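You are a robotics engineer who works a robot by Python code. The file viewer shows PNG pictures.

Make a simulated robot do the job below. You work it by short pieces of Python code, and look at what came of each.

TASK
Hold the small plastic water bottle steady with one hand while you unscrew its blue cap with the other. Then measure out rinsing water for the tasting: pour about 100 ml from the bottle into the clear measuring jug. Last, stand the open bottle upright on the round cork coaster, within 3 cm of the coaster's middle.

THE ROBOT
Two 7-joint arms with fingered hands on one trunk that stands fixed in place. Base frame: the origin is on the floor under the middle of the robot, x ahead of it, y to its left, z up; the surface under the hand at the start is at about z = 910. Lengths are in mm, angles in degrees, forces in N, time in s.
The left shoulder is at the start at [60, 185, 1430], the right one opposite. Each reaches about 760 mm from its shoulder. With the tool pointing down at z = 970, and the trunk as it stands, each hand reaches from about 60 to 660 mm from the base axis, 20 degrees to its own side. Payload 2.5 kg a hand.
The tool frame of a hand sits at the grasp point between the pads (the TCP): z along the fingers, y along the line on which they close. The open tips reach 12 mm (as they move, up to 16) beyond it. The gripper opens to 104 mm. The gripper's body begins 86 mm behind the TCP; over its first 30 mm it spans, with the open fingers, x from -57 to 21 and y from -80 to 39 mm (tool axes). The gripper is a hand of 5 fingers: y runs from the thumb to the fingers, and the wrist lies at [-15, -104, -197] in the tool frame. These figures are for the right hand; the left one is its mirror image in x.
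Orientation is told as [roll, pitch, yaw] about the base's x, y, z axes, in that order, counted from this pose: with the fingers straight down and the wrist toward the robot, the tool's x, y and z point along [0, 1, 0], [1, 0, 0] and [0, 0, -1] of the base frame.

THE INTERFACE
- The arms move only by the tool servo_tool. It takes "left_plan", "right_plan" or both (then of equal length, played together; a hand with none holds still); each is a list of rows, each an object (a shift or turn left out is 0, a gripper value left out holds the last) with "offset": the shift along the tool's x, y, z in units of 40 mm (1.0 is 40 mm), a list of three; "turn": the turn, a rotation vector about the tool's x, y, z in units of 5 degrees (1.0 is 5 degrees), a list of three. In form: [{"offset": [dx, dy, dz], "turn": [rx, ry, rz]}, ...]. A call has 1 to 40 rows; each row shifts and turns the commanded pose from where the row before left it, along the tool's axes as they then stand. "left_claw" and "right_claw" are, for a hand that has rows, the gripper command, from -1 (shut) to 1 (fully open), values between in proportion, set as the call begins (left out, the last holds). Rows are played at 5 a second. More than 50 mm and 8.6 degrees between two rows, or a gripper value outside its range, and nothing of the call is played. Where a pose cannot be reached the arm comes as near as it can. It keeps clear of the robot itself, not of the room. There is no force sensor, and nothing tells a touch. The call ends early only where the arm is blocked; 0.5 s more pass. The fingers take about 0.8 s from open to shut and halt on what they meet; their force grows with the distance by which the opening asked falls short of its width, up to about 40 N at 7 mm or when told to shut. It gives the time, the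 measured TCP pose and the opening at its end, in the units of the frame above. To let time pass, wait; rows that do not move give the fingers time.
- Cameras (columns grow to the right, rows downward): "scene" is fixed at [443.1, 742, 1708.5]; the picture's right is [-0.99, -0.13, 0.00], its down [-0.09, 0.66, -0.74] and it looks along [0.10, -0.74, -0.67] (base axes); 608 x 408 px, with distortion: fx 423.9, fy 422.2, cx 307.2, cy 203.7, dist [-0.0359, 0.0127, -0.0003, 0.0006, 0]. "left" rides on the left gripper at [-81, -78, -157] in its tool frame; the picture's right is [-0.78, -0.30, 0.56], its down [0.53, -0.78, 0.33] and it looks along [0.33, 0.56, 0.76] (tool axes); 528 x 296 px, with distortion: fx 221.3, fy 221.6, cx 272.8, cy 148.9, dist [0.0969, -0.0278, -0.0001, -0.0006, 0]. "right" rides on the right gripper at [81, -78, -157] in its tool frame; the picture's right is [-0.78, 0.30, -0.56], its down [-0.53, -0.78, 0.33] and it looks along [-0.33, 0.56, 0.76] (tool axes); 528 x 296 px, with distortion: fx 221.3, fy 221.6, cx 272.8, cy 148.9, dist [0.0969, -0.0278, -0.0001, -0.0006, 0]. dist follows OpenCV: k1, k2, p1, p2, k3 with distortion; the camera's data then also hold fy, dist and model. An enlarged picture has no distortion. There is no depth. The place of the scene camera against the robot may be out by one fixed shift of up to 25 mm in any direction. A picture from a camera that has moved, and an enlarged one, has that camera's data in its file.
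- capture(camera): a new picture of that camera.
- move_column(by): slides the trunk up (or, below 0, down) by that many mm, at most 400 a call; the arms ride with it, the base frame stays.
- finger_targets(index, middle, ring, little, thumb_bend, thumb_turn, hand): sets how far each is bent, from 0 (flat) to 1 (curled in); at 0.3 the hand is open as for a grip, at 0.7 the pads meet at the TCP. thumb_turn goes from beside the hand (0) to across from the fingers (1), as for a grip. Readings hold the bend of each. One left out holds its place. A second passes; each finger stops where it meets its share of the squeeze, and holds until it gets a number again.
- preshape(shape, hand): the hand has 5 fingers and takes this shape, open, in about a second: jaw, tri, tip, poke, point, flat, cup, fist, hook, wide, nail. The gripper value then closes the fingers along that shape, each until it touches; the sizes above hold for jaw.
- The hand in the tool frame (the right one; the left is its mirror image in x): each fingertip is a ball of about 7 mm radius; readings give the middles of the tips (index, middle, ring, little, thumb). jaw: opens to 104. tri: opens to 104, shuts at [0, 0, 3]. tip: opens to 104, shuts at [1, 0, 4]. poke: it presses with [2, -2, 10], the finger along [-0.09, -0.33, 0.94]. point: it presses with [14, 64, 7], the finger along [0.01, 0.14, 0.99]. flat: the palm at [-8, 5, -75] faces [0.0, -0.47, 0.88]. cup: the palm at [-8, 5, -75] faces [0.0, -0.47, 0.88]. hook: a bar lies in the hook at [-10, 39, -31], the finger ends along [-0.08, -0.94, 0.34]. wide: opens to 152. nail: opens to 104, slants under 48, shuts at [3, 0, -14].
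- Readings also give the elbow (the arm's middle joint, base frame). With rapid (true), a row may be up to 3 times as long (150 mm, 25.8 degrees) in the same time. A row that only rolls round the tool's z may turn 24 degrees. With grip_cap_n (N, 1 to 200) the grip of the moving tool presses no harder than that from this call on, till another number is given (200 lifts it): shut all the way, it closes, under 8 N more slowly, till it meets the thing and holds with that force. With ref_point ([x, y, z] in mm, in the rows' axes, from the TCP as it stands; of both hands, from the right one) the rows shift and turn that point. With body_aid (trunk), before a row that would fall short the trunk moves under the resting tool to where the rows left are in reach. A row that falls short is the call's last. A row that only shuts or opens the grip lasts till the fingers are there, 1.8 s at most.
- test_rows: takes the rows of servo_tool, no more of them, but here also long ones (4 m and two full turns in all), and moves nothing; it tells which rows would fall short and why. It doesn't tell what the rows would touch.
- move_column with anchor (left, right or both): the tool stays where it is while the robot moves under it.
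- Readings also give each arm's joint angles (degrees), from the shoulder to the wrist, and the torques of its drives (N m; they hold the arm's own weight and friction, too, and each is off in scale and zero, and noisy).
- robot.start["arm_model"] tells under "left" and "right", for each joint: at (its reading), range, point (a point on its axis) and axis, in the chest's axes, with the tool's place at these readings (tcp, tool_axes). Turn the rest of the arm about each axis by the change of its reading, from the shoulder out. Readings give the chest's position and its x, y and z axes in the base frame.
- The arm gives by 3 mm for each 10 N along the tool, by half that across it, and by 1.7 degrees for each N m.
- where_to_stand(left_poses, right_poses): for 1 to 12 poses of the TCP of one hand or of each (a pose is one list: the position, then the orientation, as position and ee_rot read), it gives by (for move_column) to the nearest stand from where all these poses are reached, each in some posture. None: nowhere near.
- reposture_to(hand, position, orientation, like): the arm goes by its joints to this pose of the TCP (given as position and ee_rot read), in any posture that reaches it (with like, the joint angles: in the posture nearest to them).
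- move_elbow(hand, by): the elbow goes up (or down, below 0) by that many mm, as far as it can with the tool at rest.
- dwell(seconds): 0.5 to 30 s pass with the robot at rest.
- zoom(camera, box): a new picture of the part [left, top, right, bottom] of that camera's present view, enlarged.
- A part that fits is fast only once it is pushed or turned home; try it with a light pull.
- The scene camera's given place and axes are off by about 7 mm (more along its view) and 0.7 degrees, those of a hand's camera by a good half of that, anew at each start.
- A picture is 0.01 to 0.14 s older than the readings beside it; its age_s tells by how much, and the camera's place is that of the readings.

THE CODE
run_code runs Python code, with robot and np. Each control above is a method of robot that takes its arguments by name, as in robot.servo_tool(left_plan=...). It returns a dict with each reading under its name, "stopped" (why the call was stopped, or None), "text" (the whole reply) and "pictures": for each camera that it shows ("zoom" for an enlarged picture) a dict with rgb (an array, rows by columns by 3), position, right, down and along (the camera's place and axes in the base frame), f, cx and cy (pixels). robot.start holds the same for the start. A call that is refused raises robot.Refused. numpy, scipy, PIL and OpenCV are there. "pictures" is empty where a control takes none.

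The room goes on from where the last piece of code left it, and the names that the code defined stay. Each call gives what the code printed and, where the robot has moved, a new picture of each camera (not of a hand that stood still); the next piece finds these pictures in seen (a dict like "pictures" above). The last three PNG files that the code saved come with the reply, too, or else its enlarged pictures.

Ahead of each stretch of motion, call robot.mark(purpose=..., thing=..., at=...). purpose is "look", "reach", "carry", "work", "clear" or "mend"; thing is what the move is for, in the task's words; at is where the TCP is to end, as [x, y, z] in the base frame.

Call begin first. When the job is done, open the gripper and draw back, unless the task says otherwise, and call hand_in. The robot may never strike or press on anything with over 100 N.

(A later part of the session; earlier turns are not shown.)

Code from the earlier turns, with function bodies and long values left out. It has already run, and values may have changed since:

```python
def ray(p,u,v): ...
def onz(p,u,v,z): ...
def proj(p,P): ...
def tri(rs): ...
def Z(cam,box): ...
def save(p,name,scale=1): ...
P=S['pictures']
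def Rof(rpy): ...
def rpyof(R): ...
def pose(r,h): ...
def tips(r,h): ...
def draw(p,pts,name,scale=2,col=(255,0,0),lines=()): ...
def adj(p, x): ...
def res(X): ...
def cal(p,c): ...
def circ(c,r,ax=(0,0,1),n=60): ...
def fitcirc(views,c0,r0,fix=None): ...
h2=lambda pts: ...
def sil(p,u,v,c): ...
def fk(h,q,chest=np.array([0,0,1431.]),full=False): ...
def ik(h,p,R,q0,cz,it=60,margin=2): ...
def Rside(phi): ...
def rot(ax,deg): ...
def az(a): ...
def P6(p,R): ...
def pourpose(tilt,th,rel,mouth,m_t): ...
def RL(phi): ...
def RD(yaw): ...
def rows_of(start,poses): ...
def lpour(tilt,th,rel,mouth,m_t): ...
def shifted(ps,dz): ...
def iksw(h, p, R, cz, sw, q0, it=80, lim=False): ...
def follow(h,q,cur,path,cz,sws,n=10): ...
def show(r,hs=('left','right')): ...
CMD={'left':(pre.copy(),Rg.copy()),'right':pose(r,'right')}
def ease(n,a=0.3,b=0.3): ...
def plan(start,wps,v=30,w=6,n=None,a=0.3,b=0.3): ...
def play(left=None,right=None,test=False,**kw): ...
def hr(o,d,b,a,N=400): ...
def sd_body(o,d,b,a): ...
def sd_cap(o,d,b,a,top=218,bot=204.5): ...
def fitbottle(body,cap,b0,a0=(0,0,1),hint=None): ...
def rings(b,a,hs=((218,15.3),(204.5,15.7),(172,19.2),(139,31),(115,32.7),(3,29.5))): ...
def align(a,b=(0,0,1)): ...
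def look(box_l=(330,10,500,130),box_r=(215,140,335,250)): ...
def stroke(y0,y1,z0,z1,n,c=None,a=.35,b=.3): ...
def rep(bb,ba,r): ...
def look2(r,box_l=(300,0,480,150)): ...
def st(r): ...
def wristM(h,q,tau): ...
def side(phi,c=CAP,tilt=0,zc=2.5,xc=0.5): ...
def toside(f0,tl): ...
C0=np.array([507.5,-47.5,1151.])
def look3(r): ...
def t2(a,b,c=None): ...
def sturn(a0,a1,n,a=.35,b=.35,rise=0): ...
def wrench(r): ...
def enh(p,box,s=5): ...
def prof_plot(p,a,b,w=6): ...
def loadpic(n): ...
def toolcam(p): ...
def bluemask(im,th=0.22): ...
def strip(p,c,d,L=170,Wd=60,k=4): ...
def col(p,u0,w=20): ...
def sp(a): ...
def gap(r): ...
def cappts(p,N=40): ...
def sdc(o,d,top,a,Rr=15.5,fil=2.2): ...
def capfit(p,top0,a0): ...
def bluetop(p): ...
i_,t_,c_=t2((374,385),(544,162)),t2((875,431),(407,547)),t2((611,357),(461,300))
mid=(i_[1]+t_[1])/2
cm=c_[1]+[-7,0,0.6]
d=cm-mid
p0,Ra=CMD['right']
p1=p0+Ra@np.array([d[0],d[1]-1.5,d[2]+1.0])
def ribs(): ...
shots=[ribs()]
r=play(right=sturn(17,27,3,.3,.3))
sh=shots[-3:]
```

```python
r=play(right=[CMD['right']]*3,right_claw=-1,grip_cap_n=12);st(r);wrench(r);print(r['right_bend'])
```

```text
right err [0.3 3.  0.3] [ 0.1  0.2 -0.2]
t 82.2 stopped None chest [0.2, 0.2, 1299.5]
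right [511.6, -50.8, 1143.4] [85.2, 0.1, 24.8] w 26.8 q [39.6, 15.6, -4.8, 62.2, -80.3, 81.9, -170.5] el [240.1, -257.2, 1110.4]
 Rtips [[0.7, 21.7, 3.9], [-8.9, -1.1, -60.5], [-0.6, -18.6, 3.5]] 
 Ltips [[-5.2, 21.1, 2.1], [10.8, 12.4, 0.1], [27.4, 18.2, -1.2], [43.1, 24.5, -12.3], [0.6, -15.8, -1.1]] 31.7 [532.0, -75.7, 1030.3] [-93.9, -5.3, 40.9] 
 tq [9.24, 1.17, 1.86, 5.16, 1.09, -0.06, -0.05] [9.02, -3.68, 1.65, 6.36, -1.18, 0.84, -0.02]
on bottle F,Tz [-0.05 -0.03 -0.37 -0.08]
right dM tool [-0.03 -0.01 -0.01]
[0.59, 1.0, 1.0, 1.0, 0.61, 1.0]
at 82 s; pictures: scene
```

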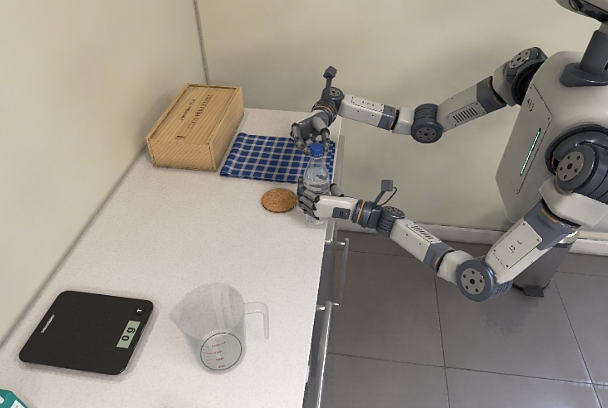

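```python
r=play(right=sturn(27,0,6,.3,.3));st(r);wrench(r);print(r['right_bend']);shots.append(ribs())
sh=shots[-2:]
save(np.hstack([s_['rgb'][100:300,170:430] for s_ in sh]),'a.png',2.8)
```

```text
right err [ 1.3 -0.3 -0.1] [-0.1  0.3  0.4]
t 83.6 stopped None chest [0.1, 0.1, 1299.0]
right [511.3, -53.9, 1143.0] [84.9, 0.3, -1.6] w 26.4 q [17.0, 15.0, -0.5, 97.8, -98.4, 55.2, -149.1] el [156.4, -254.6, 1053.8]
 Rtips [[0.9, 23.0, 4.4], [-7.9, -2.0, -59.5], [-0.4, -18.2, 2.5]] 
 Ltips [[-5.2, 21.1, 2.1], [10.8, 12.4, 0.1], [27.4, 18.2, -1.2], [43.1, 24.5, -12.3], [0.6, -15.8, -1.1]] 31.7 [532.4, -75.6, 1030.2] [-93.9, -5.4, 40.7] 
 tq [7.09, 1.37, 2.05, 6.2, 0.79, -0.83, 0.02] [8.98, -3.16, 1.94, 6.44, -0.99, 0.85, -0.02]
on bottle F,Tz [-1.1  -0.05 -0.12 -0.11]
right dM tool [-0.38  0.14 -0.03]
[0.57, 1.0, 1.0, 1.0, 0.61, 1.0]
at 84 s; pictures: scene, right, a.png
```

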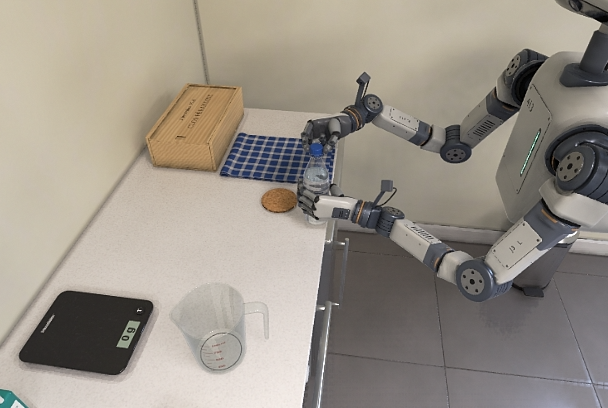

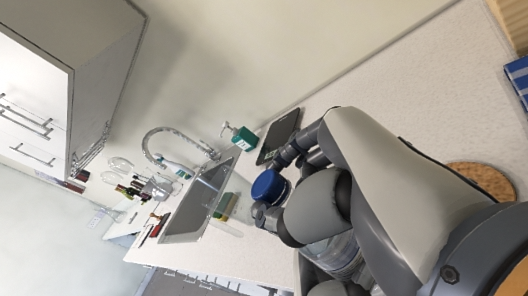

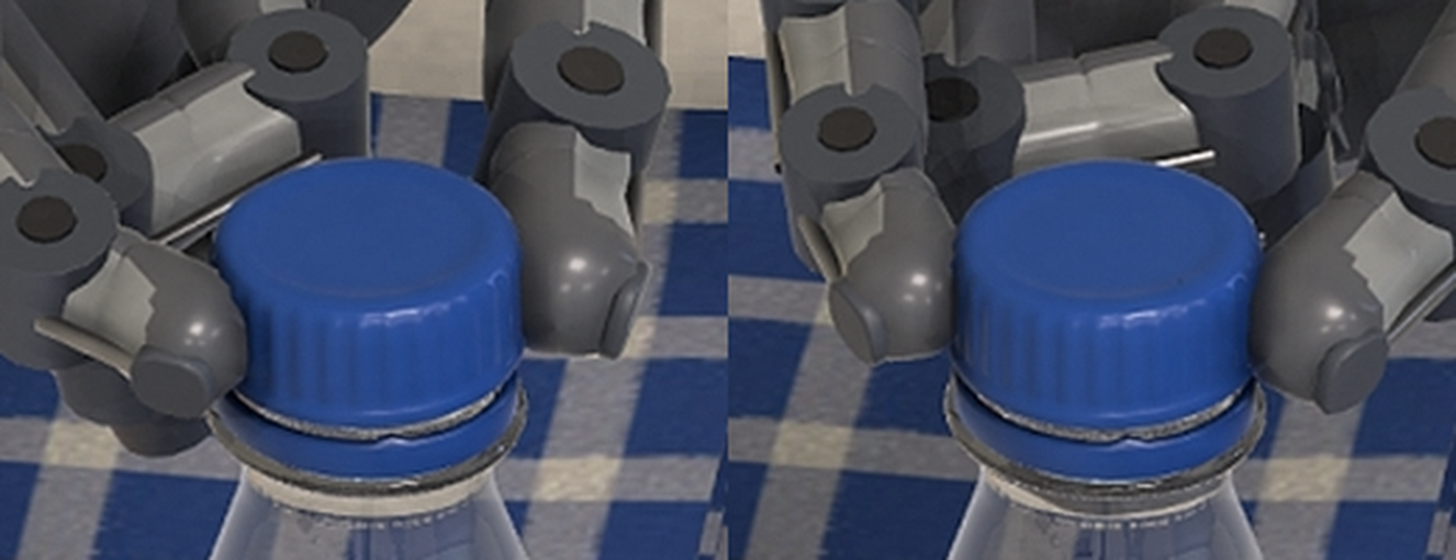

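```python
C1=np.array([509.5,-50.5,1151.]);CM=C1-[0,0,7]
def side2(phi,tl,c_t):
    R=Rside(phi)@rot([0,1,0],-tl);return CM-R@np.array(c_t,float),R
TL2=17;CT=[-2.8,1.5,-8]
pr=[CMD['right']]+plan(CMD['right'],[side2(70,TL2,CT)],n=6,a=.4,b=.4)
t=play(right=pr+[side2(f,TL2,CT) for f in range(76,125,6)],test=True)
robot.mark(purpose='mend',thing='blue cap',at=pr[-1][0].round().tolist())
r=play(right=pr,right_claw=0.0,grip_cap_n=200);st(r)
TL0=np.array(r['left_joint torques']);TR0=(r['right_joint angles'],r['right_joint torques'])
lv,sv,rv=look3(r)
```

```text
16 rows: every row is in reach
right fingertips at the last pose, as now bent (base frame): [[520.0, -28.0, 1144.0], [535.0, -94.0, 1154.0], [539.0, -104.0, 1138.0], [543.0, -112.0, 1130.0], [487.0, -53.0, 1144.0]]
right err [0.1 1.  1.4] [ 0.  -0.2 -0.1]
t 86.3 stopped None chest [0.1, 0.1, 1298.8]
right [511.1, -41.0, 1145.7] [73.1, -0.2, -20.1] w 52.3 q [11.9, 11.1, -6.8, 118.1, -143.2, 53.7, -117.7] el [134.8, -237.4, 1045.6]
 Rtips [[-0.2, 32.8, 3.7], [-9.0, -3.4, -47.6], [-0.4, -34.3, 3.2]] 
 Ltips [[-5.2, 21.1, 2.1], [10.8, 12.4, 0.1], [26.1, 18.9, -0.3], [43.1, 24.5, -12.3], [0.2, -15.3, 0.4]] 31.6 [532.0, -75.4, 1030.2] [-94.2, -5.4, 41.3] 
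 tq [6.55, -0.45, 0.91, 5.71, 0.25, -0.75, 0.02] [8.74, -3.22, 1.51, 6.21, -1.21, 0.72, -0.04]
at 86 s; pictures: scene, right, a.png, b.png, c.png
```

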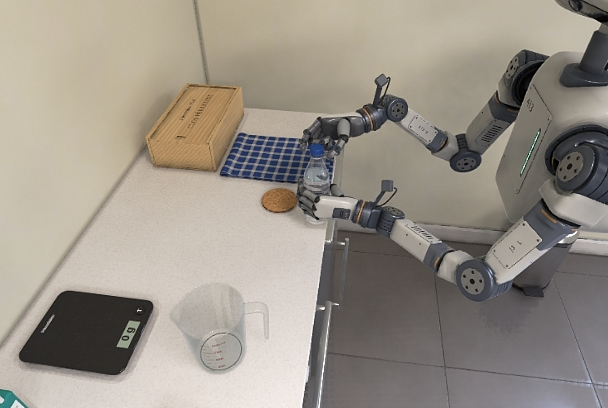

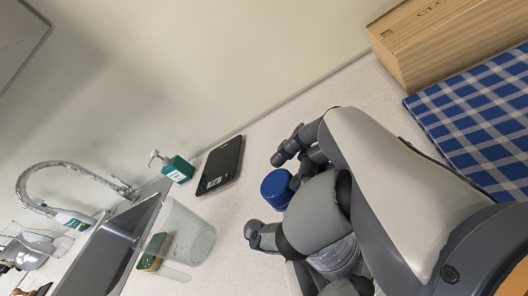

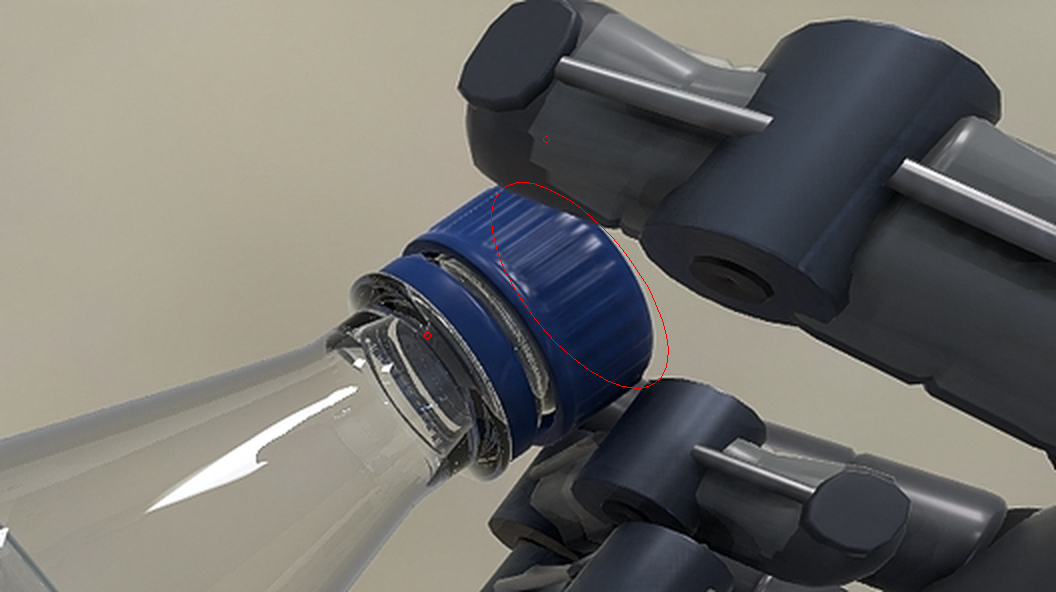

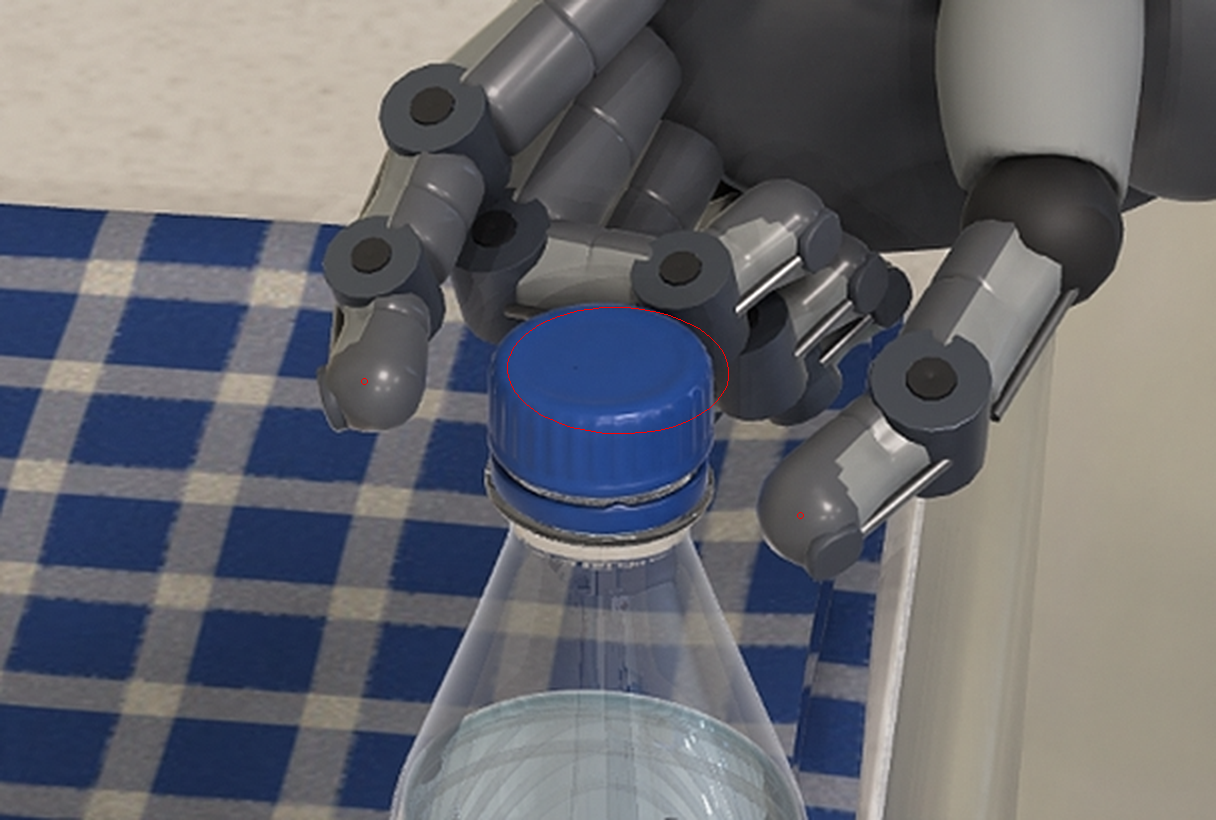

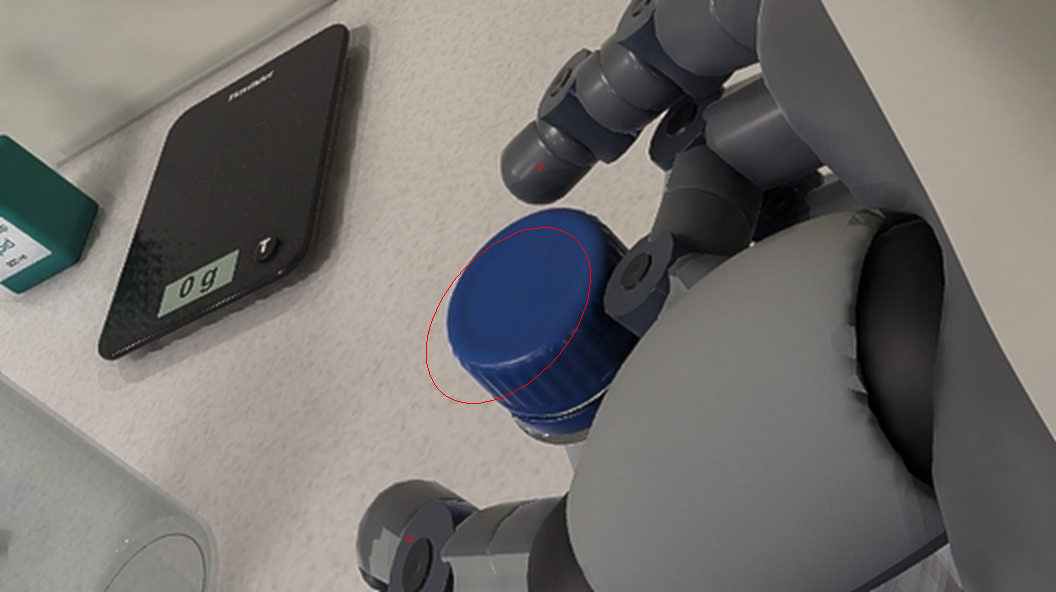

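```python
import inspect
a=robot.capture(camera='scene')['pictures']['scene'];b=robot.capture(camera='right')['pictures']['right'];c=robot.capture(camera='left')['pictures']['left']
save(a,'a.png',2);save(b,'b.png',2);save(c,'c.png',2)
```

```text
at 86 s; pictures: a.png, b.png, c.png
```

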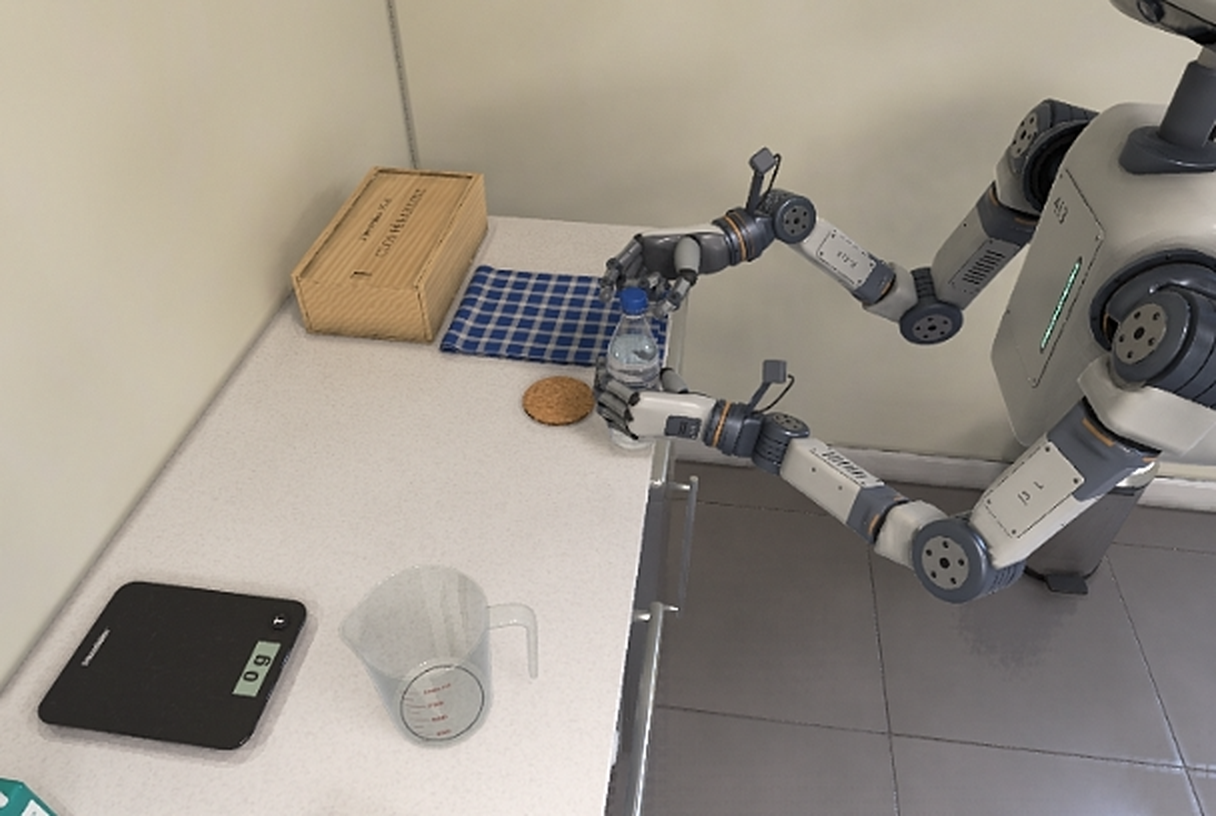

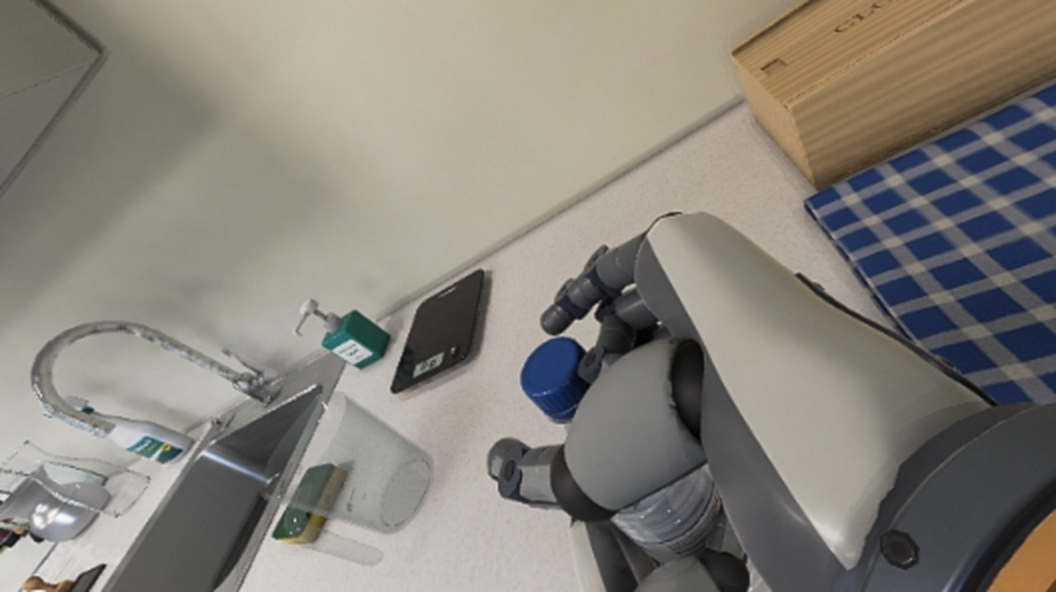

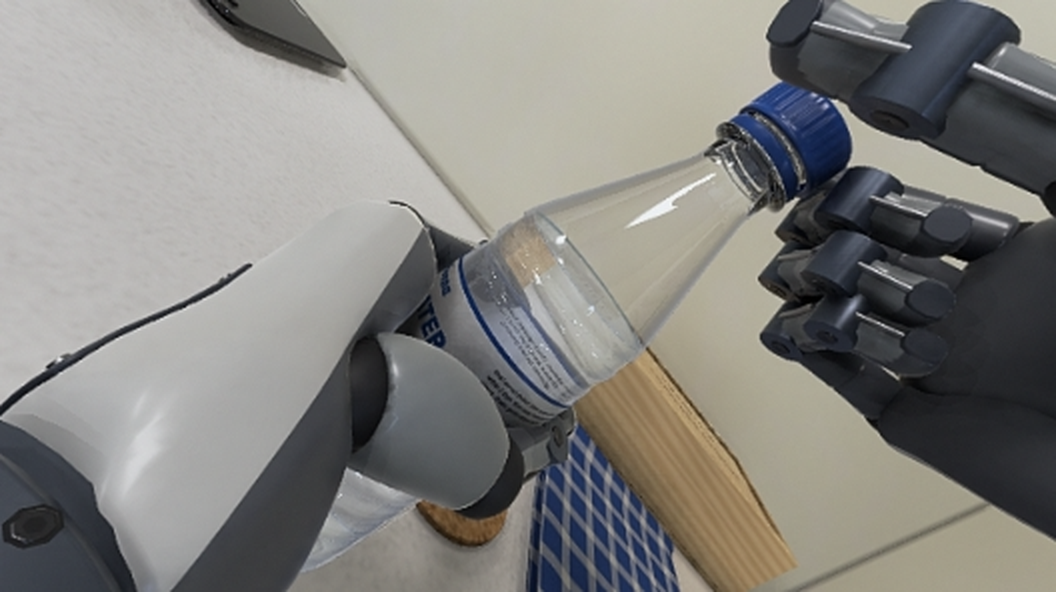

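```python
robot.mark(purpose='mend',thing='blue cap',at=[511,-41,1146])
r=play(right=[CMD['right']],right_claw=-1,grip_cap_n=200)
st(r);wrench(r);print(r['right_bend'])
_=gap(r)
```

```text
right err [0.5 1.8 0.5] [0.1 0.2 0.1]
t 88.4 stopped None chest [0.1, 0.2, 1298.8]
right [511.5, -40.2, 1144.8] [73.0, 0.2, -19.9] w 22.3 q [12.1, 11.0, -6.9, 117.8, -143.0, 53.9, -117.7] el [135.8, -232.4, 1041.0]
 Rtips [[4.2, 15.7, 2.6], [-8.7, -3.3, -53.1], [1.8, -11.8, 1.3]] 
 Ltips [[-5.2, 21.1, 2.1], [10.8, 12.4, 0.1], [26.1, 18.9, -0.3], [43.1, 24.5, -12.3], [0.8, -15.9, 1.0]] 31.6 [531.8, -76.8, 1029.9] [-94.1, -6.0, 41.2] 
 tq [6.94, 1.64, 1.98, 6.24, 0.2, -1.16, 0.05] [8.5, -2.47, 2.61, 5.33, -0.4, 1.04, 0.24]
on bottle F,Tz [-3.09 -1.66  1.38 -0.1 ]
right dM tool [-0.27  0.28 -0.17]
[0.66, 0.97, 0.98, 0.99, 0.64, 1.0]
at 88 s; pictures: scene, right, a.png, b.png, c.png
```

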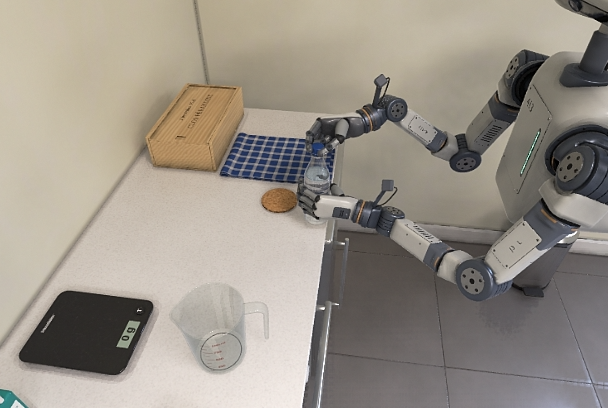

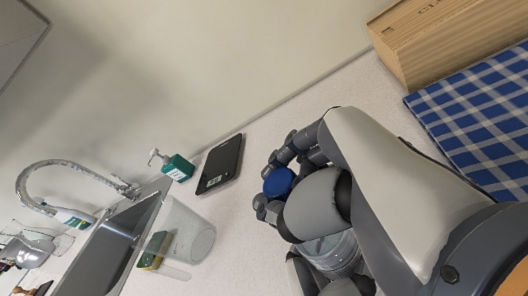

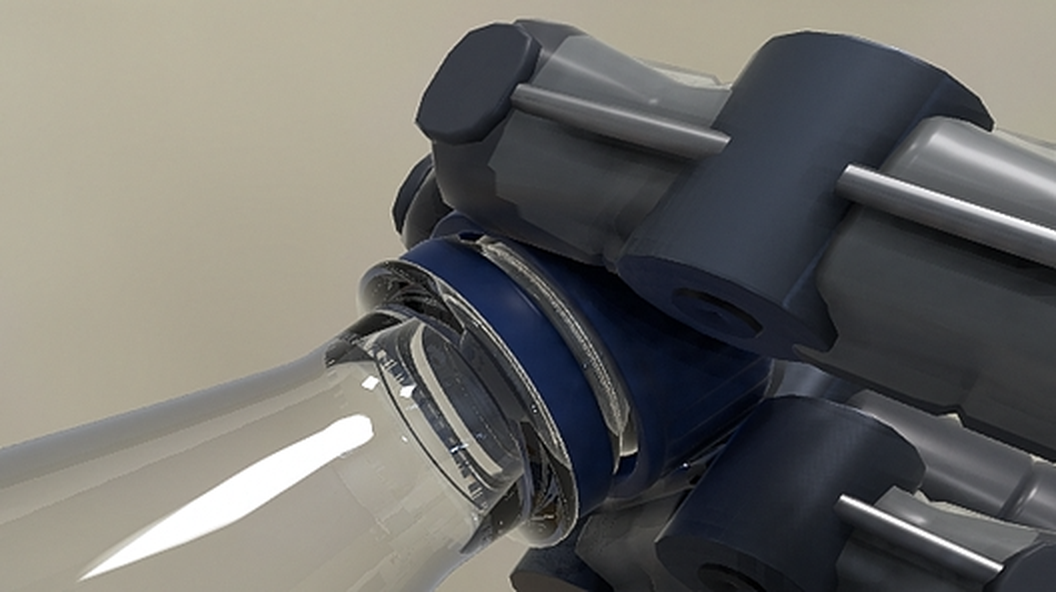

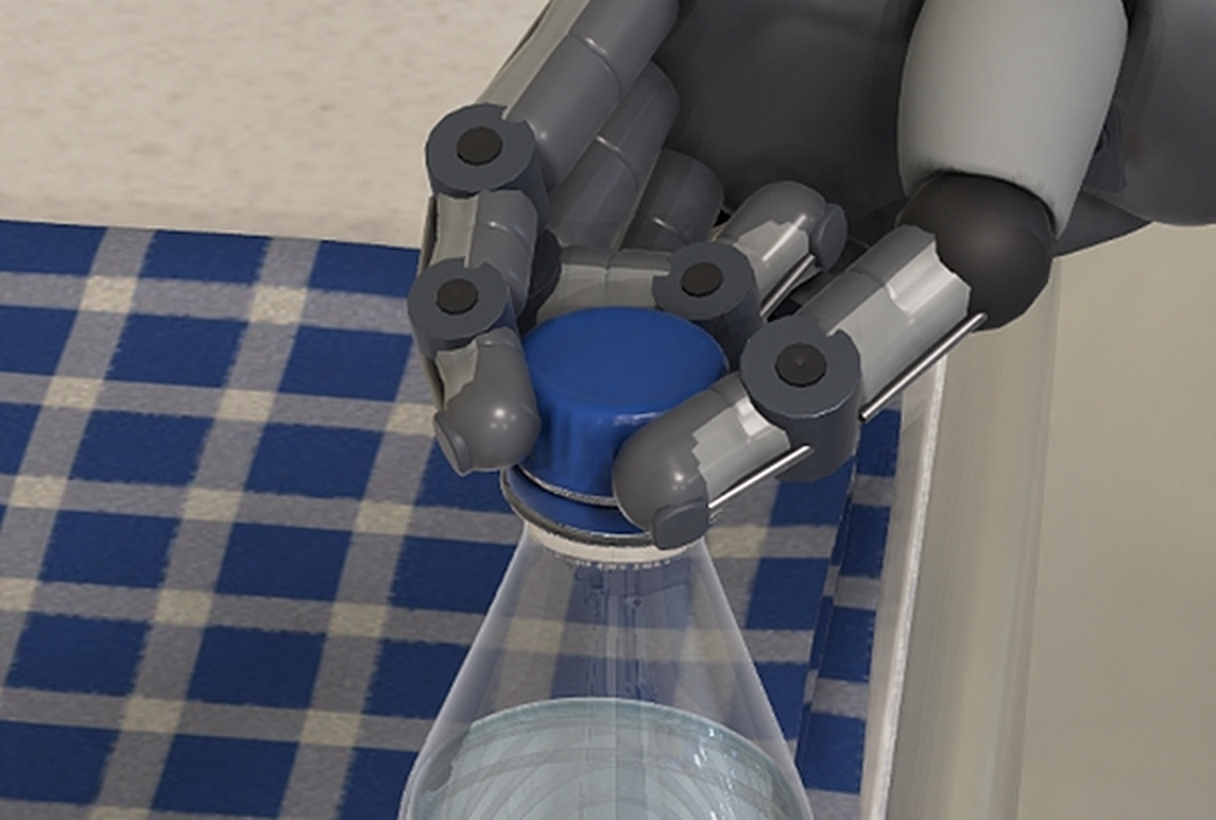

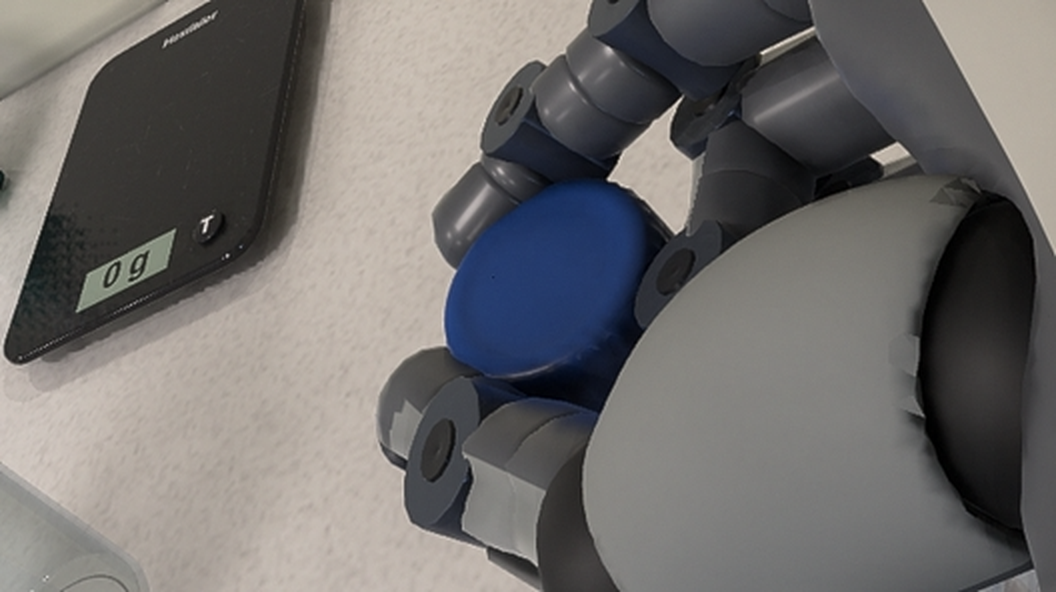

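```python
r=robot.finger_targets(middle=0.88,hand='right')
show(r);st(r);wrench(r);print(r['right_bend'])
g0=gap(r)
```

```text
t 89.4 stopped None chest [0.2, 0.2, 1298.8]
left [532.1, -77.3, 1029.9] [-93.7, -6.0, 41.1] w 31.6 q [18.5, 5.3, -53.9, 74.6, 87.8, 39.7, 18.2] el [156.3, 195.6, 1047.2]
right [510.8, -41.2, 1144.3] [72.8, 0.2, -20.2] w 11.0 q [12.0, 10.9, -6.9, 118.0, -143.6, 54.2, -117.4] el [135.8, -232.4, 1041.0]
 Rtips [[1.6, 17.0, 2.9], [-8.4, -3.0, -52.0], [1.1, -8.9, -0.1]] 
 Ltips [[-5.2, 21.1, 2.1], [10.8, 12.4, 0.1], [26.1, 18.9, -0.3], [43.1, 24.5, -12.3], [0.8, -15.9, 1.0]] 31.6 [532.1, -77.3, 1029.9] [-93.7, -6.0, 41.1] 
 tq [7.25, 0.0, 1.97, 6.89, 0.11, -1.33, 0.06] [8.36, -2.15, 2.06, 5.49, -0.63, 1.03, 0.44]
on bottle F,Tz [-0.23 -3.33  1.45  0.28]
right dM tool [-0.44  0.36 -0.22]
[0.63, 0.94, 1.0, 1.0, 0.64, 1.0]
at 89 s; pictures: scene, right, a.png, b.png, c.png
```

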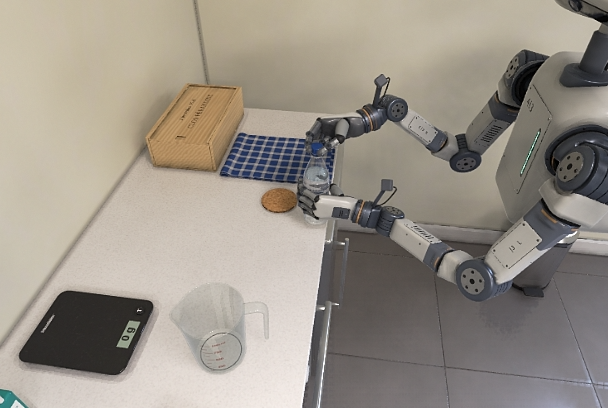

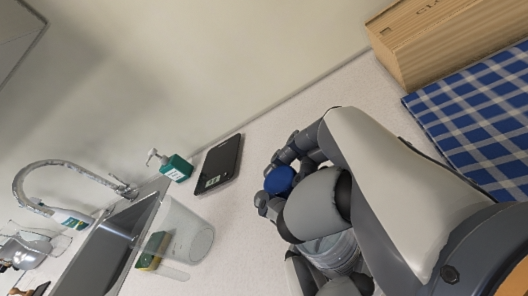

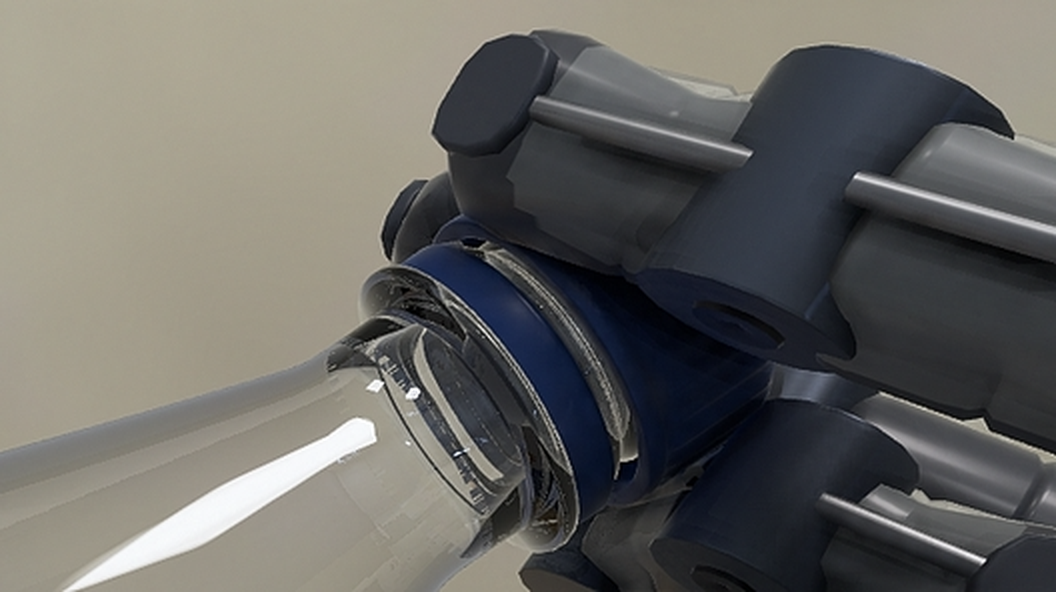

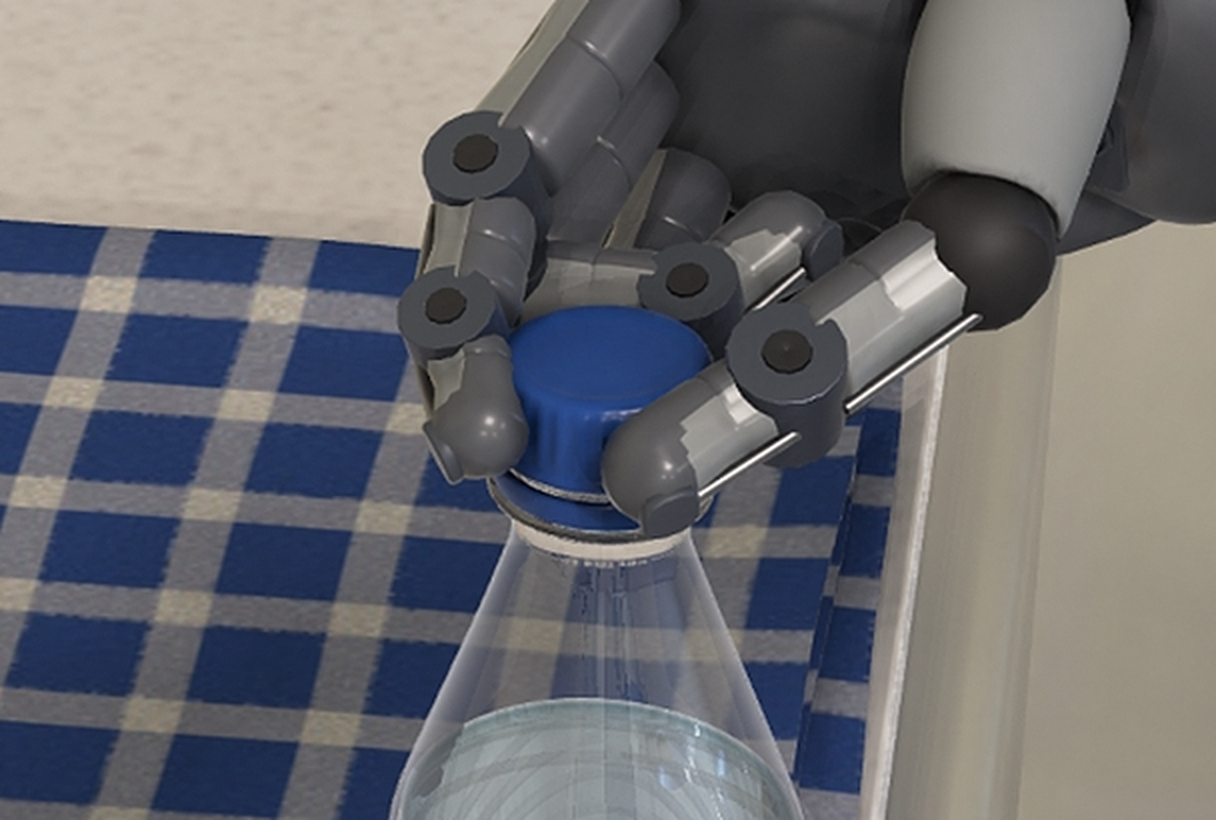

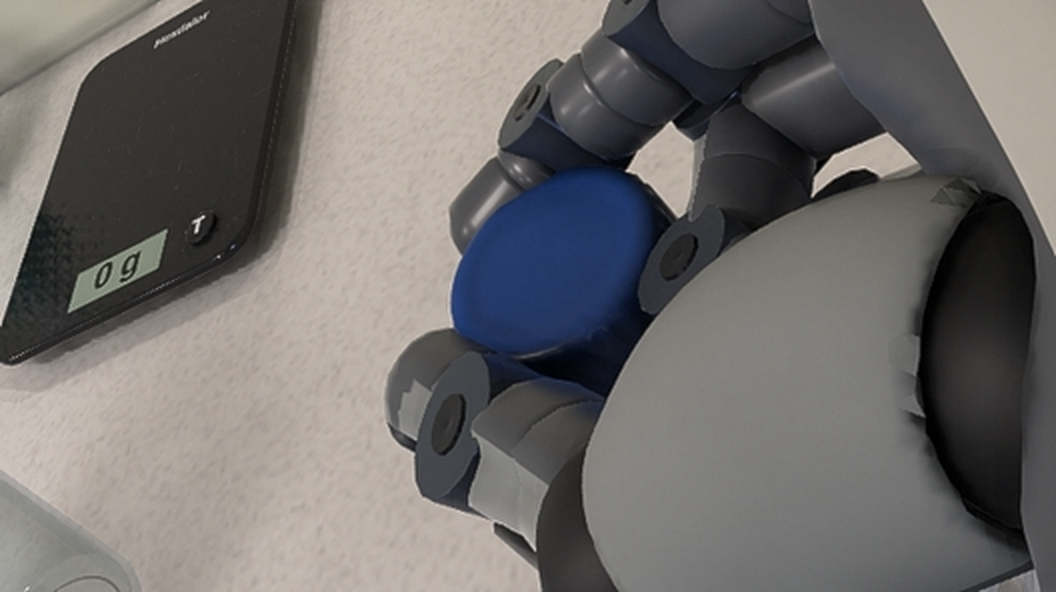

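```python
lz,sz,rz=g0
print(CMD['right'][0],rpyof(CMD['right'][1]),CM,C0,C1)
```

```text
[ 510.98705662  -42.02863891 1144.33867968] [ 73.   0. -20.] [ 509.5  -50.5 1144. ] [ 507.5  -47.5 1151. ] [ 509.5  -50.5 1151. ]
at 89 s; pictures: none, as the robot has not moved
```

```python
sv,rv=sz,rz;pR,RR=pose(r,'right')
print(t2((609,358),(552,258)))
print(onz(sz,*h2([(609,358)])[0],1151))
pc,Rc=CMD['right']
print(Rc.T@(np.array([509.5,-50.5,1151])-pc))
```

```text
(array([ 509.7,  -54.1, 1151.3]), array([  3. ,   3.4, -14. ]), [0.3, 0.3])
[ 509.53453945  -54.16888962 1151.        ]
[  3.89413329   1.5        -10.04660193]
at 89 s; pictures: none, as the robot has not moved
```

```python
CS=np.array([509.6,-53.5,1144.]);PS0,RS0=CMD['right']
ps=sturn(0,40,8)
robot.mark(purpose='work',thing='blue cap',at=list(map(float,ps[-1][0].round())))
r=play(right=ps)
st(r);wrench(r);print(r['right_bend'])
g1=gap(r)
```

```text
right err [-0.7  1.5  0.7] [-0.1  0.2  0.1]
t 91.4 stopped None chest [0.1, 0.1, 1298.8]
right [502.6, -42.3, 1145.0] [73.0, 0.2, 20.1] w 10.9 q [36.0, 21.9, -11.4, 80.0, -86.7, 72.8, -161.5] el [221.3, -283.3, 1108.6]
 Rtips [[2.4, 16.3, 2.7], [-8.4, -3.0, -52.0], [1.1, -8.9, -0.1]] 
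 Ltips [[-5.2, 21.1, 2.1], [10.8, 12.4, 0.1], [26.5, 18.2, -0.8], [44.1, 24.4, -13.4], [0.3, -16.1, -0.6]] 31.7 [530.9, -77.0, 1030.4] [-93.9, -5.5, 40.9] 
 tq [9.38, 2.43, 2.2, 4.91, 1.2, -0.43, 0.07] [8.46, -2.23, 1.82, 6.02, -0.78, 0.62, 0.07]
on bottle F,Tz [-1.7  -0.68  1.09  0.16]
right dM tool [ 0.07  0.43 -0.26]
[0.63, 0.94, 1.0, 1.0, 0.64, 1.0]
at 91 s; pictures: scene, right, a.png, b.png, c.png
```

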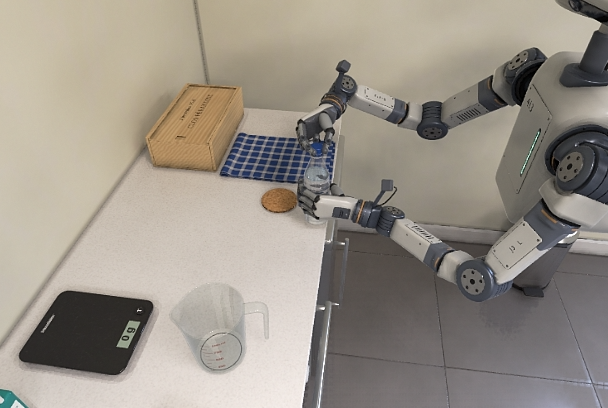

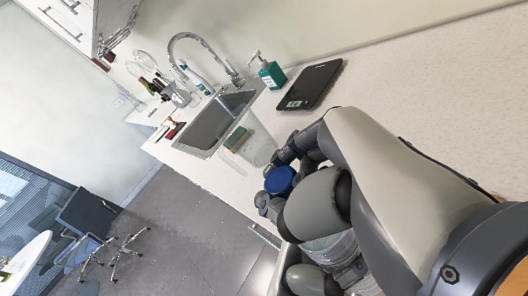

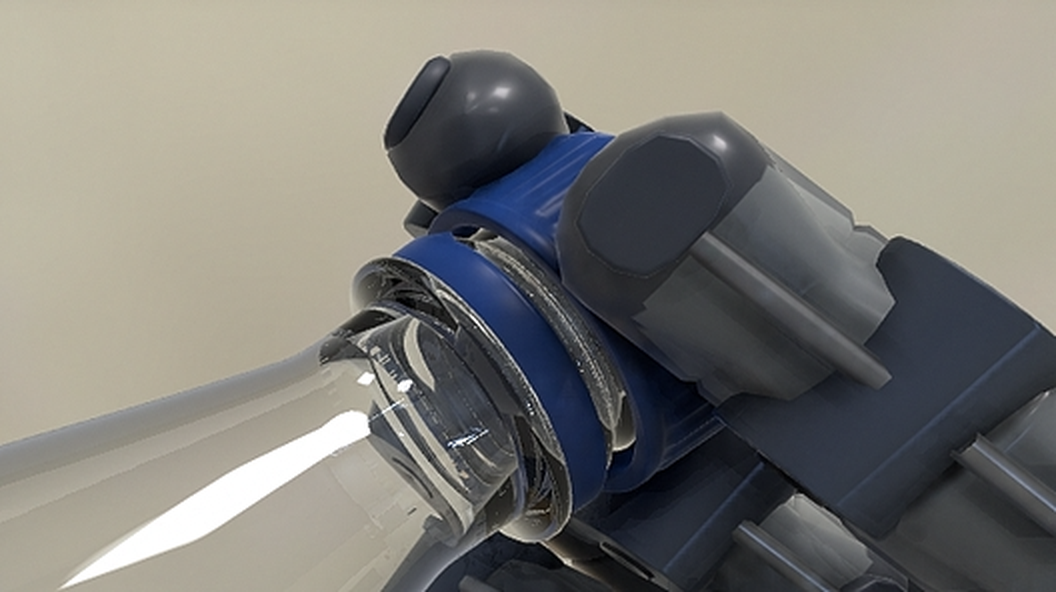

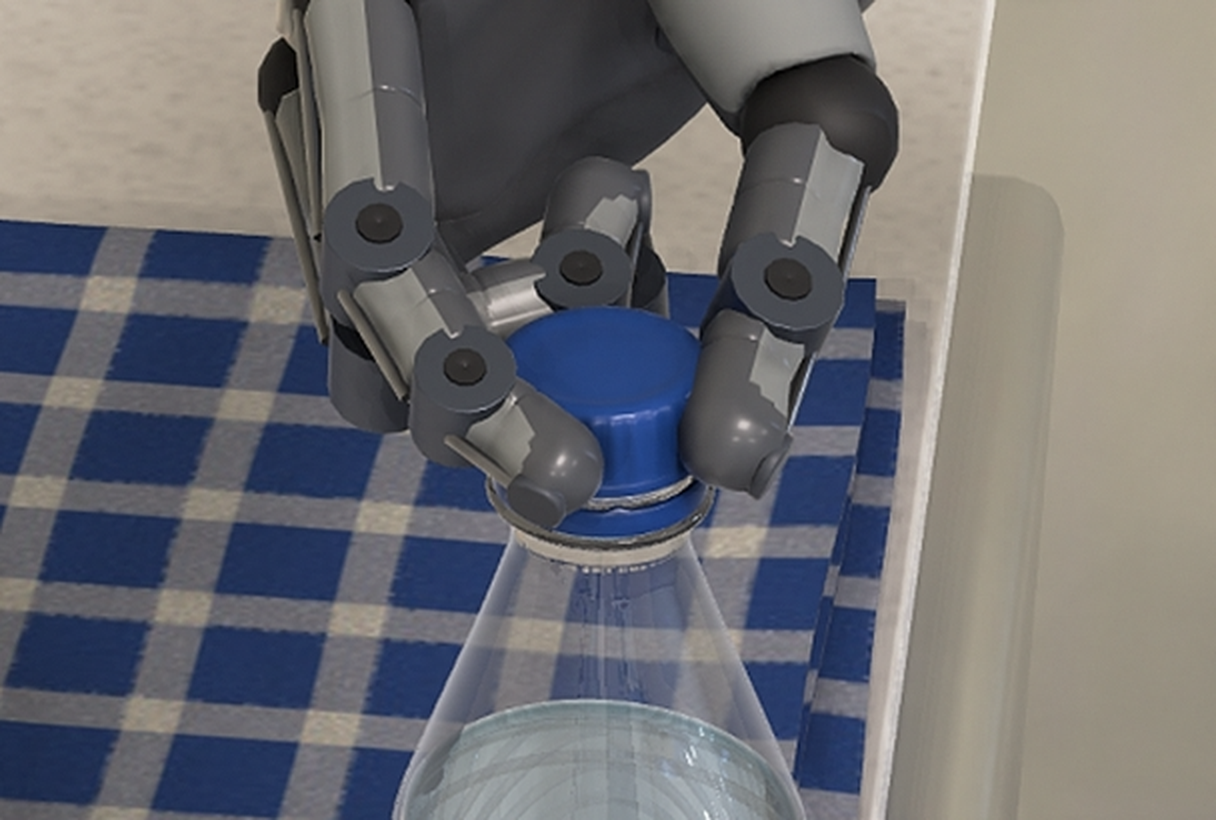

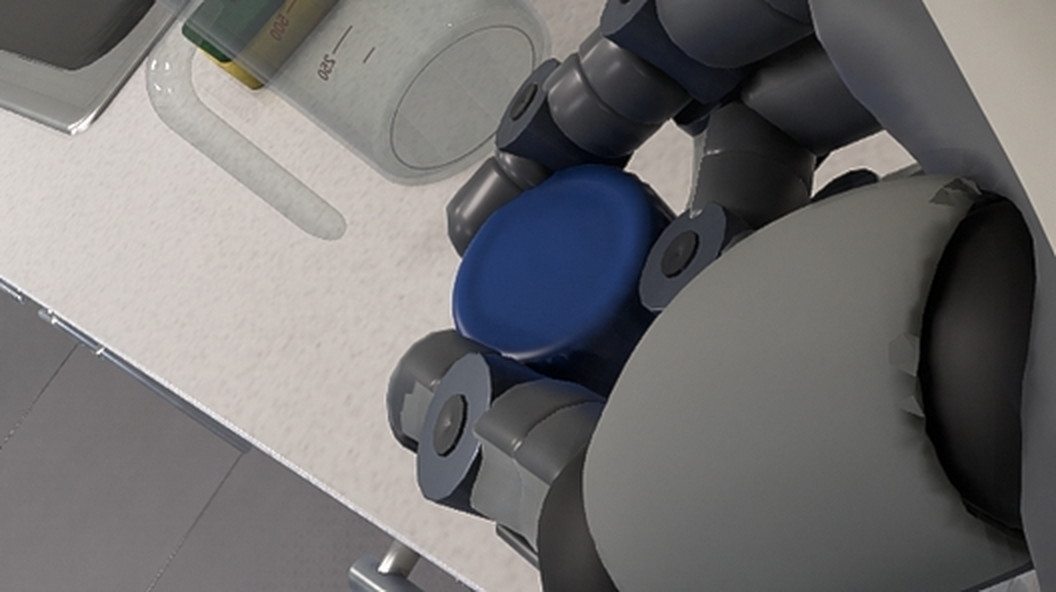

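```python
from PIL import Image
c2=robot.capture(camera='left')['pictures']['left']
im=np.hstack([c['rgb'][60:260,170:450],c2['rgb'][60:260,170:450]])
Image.fromarray(im).resize((im.shape[1]*3,im.shape[0]*3),Image.LANCZOS).save('a.png')
A=g0[0]['rgb'];Bb=g1[0]['rgb'];print(A.shape)
im=np.hstack([A[90:290,160:360],Bb[90:290,160:360]]).astype(float);im=(255*(im/255)**0.6).astype(np.uint8)
Image.fromarray(im).resize((im.shape[1]*4,im.shape[0]*4),Image.LANCZOS).save('b.png')
A=g0[1]['rgb'];Bb=g1[1]['rgb'];print(A.shape)
im=np.hstack([A[140:300,230:380],Bb[140:300,230:380]]).astype(float);im=(255*(im/255)**0.7).astype(np.uint8)
Image.fromarray(im).resize((im.shape[1]*5,im.shape[0]*5),Image.LANCZOS).save('c.png')
```

```text
(296, 528, 3)
(410, 608, 3)
at 91 s; pictures: a.png, b.png, c.png
```

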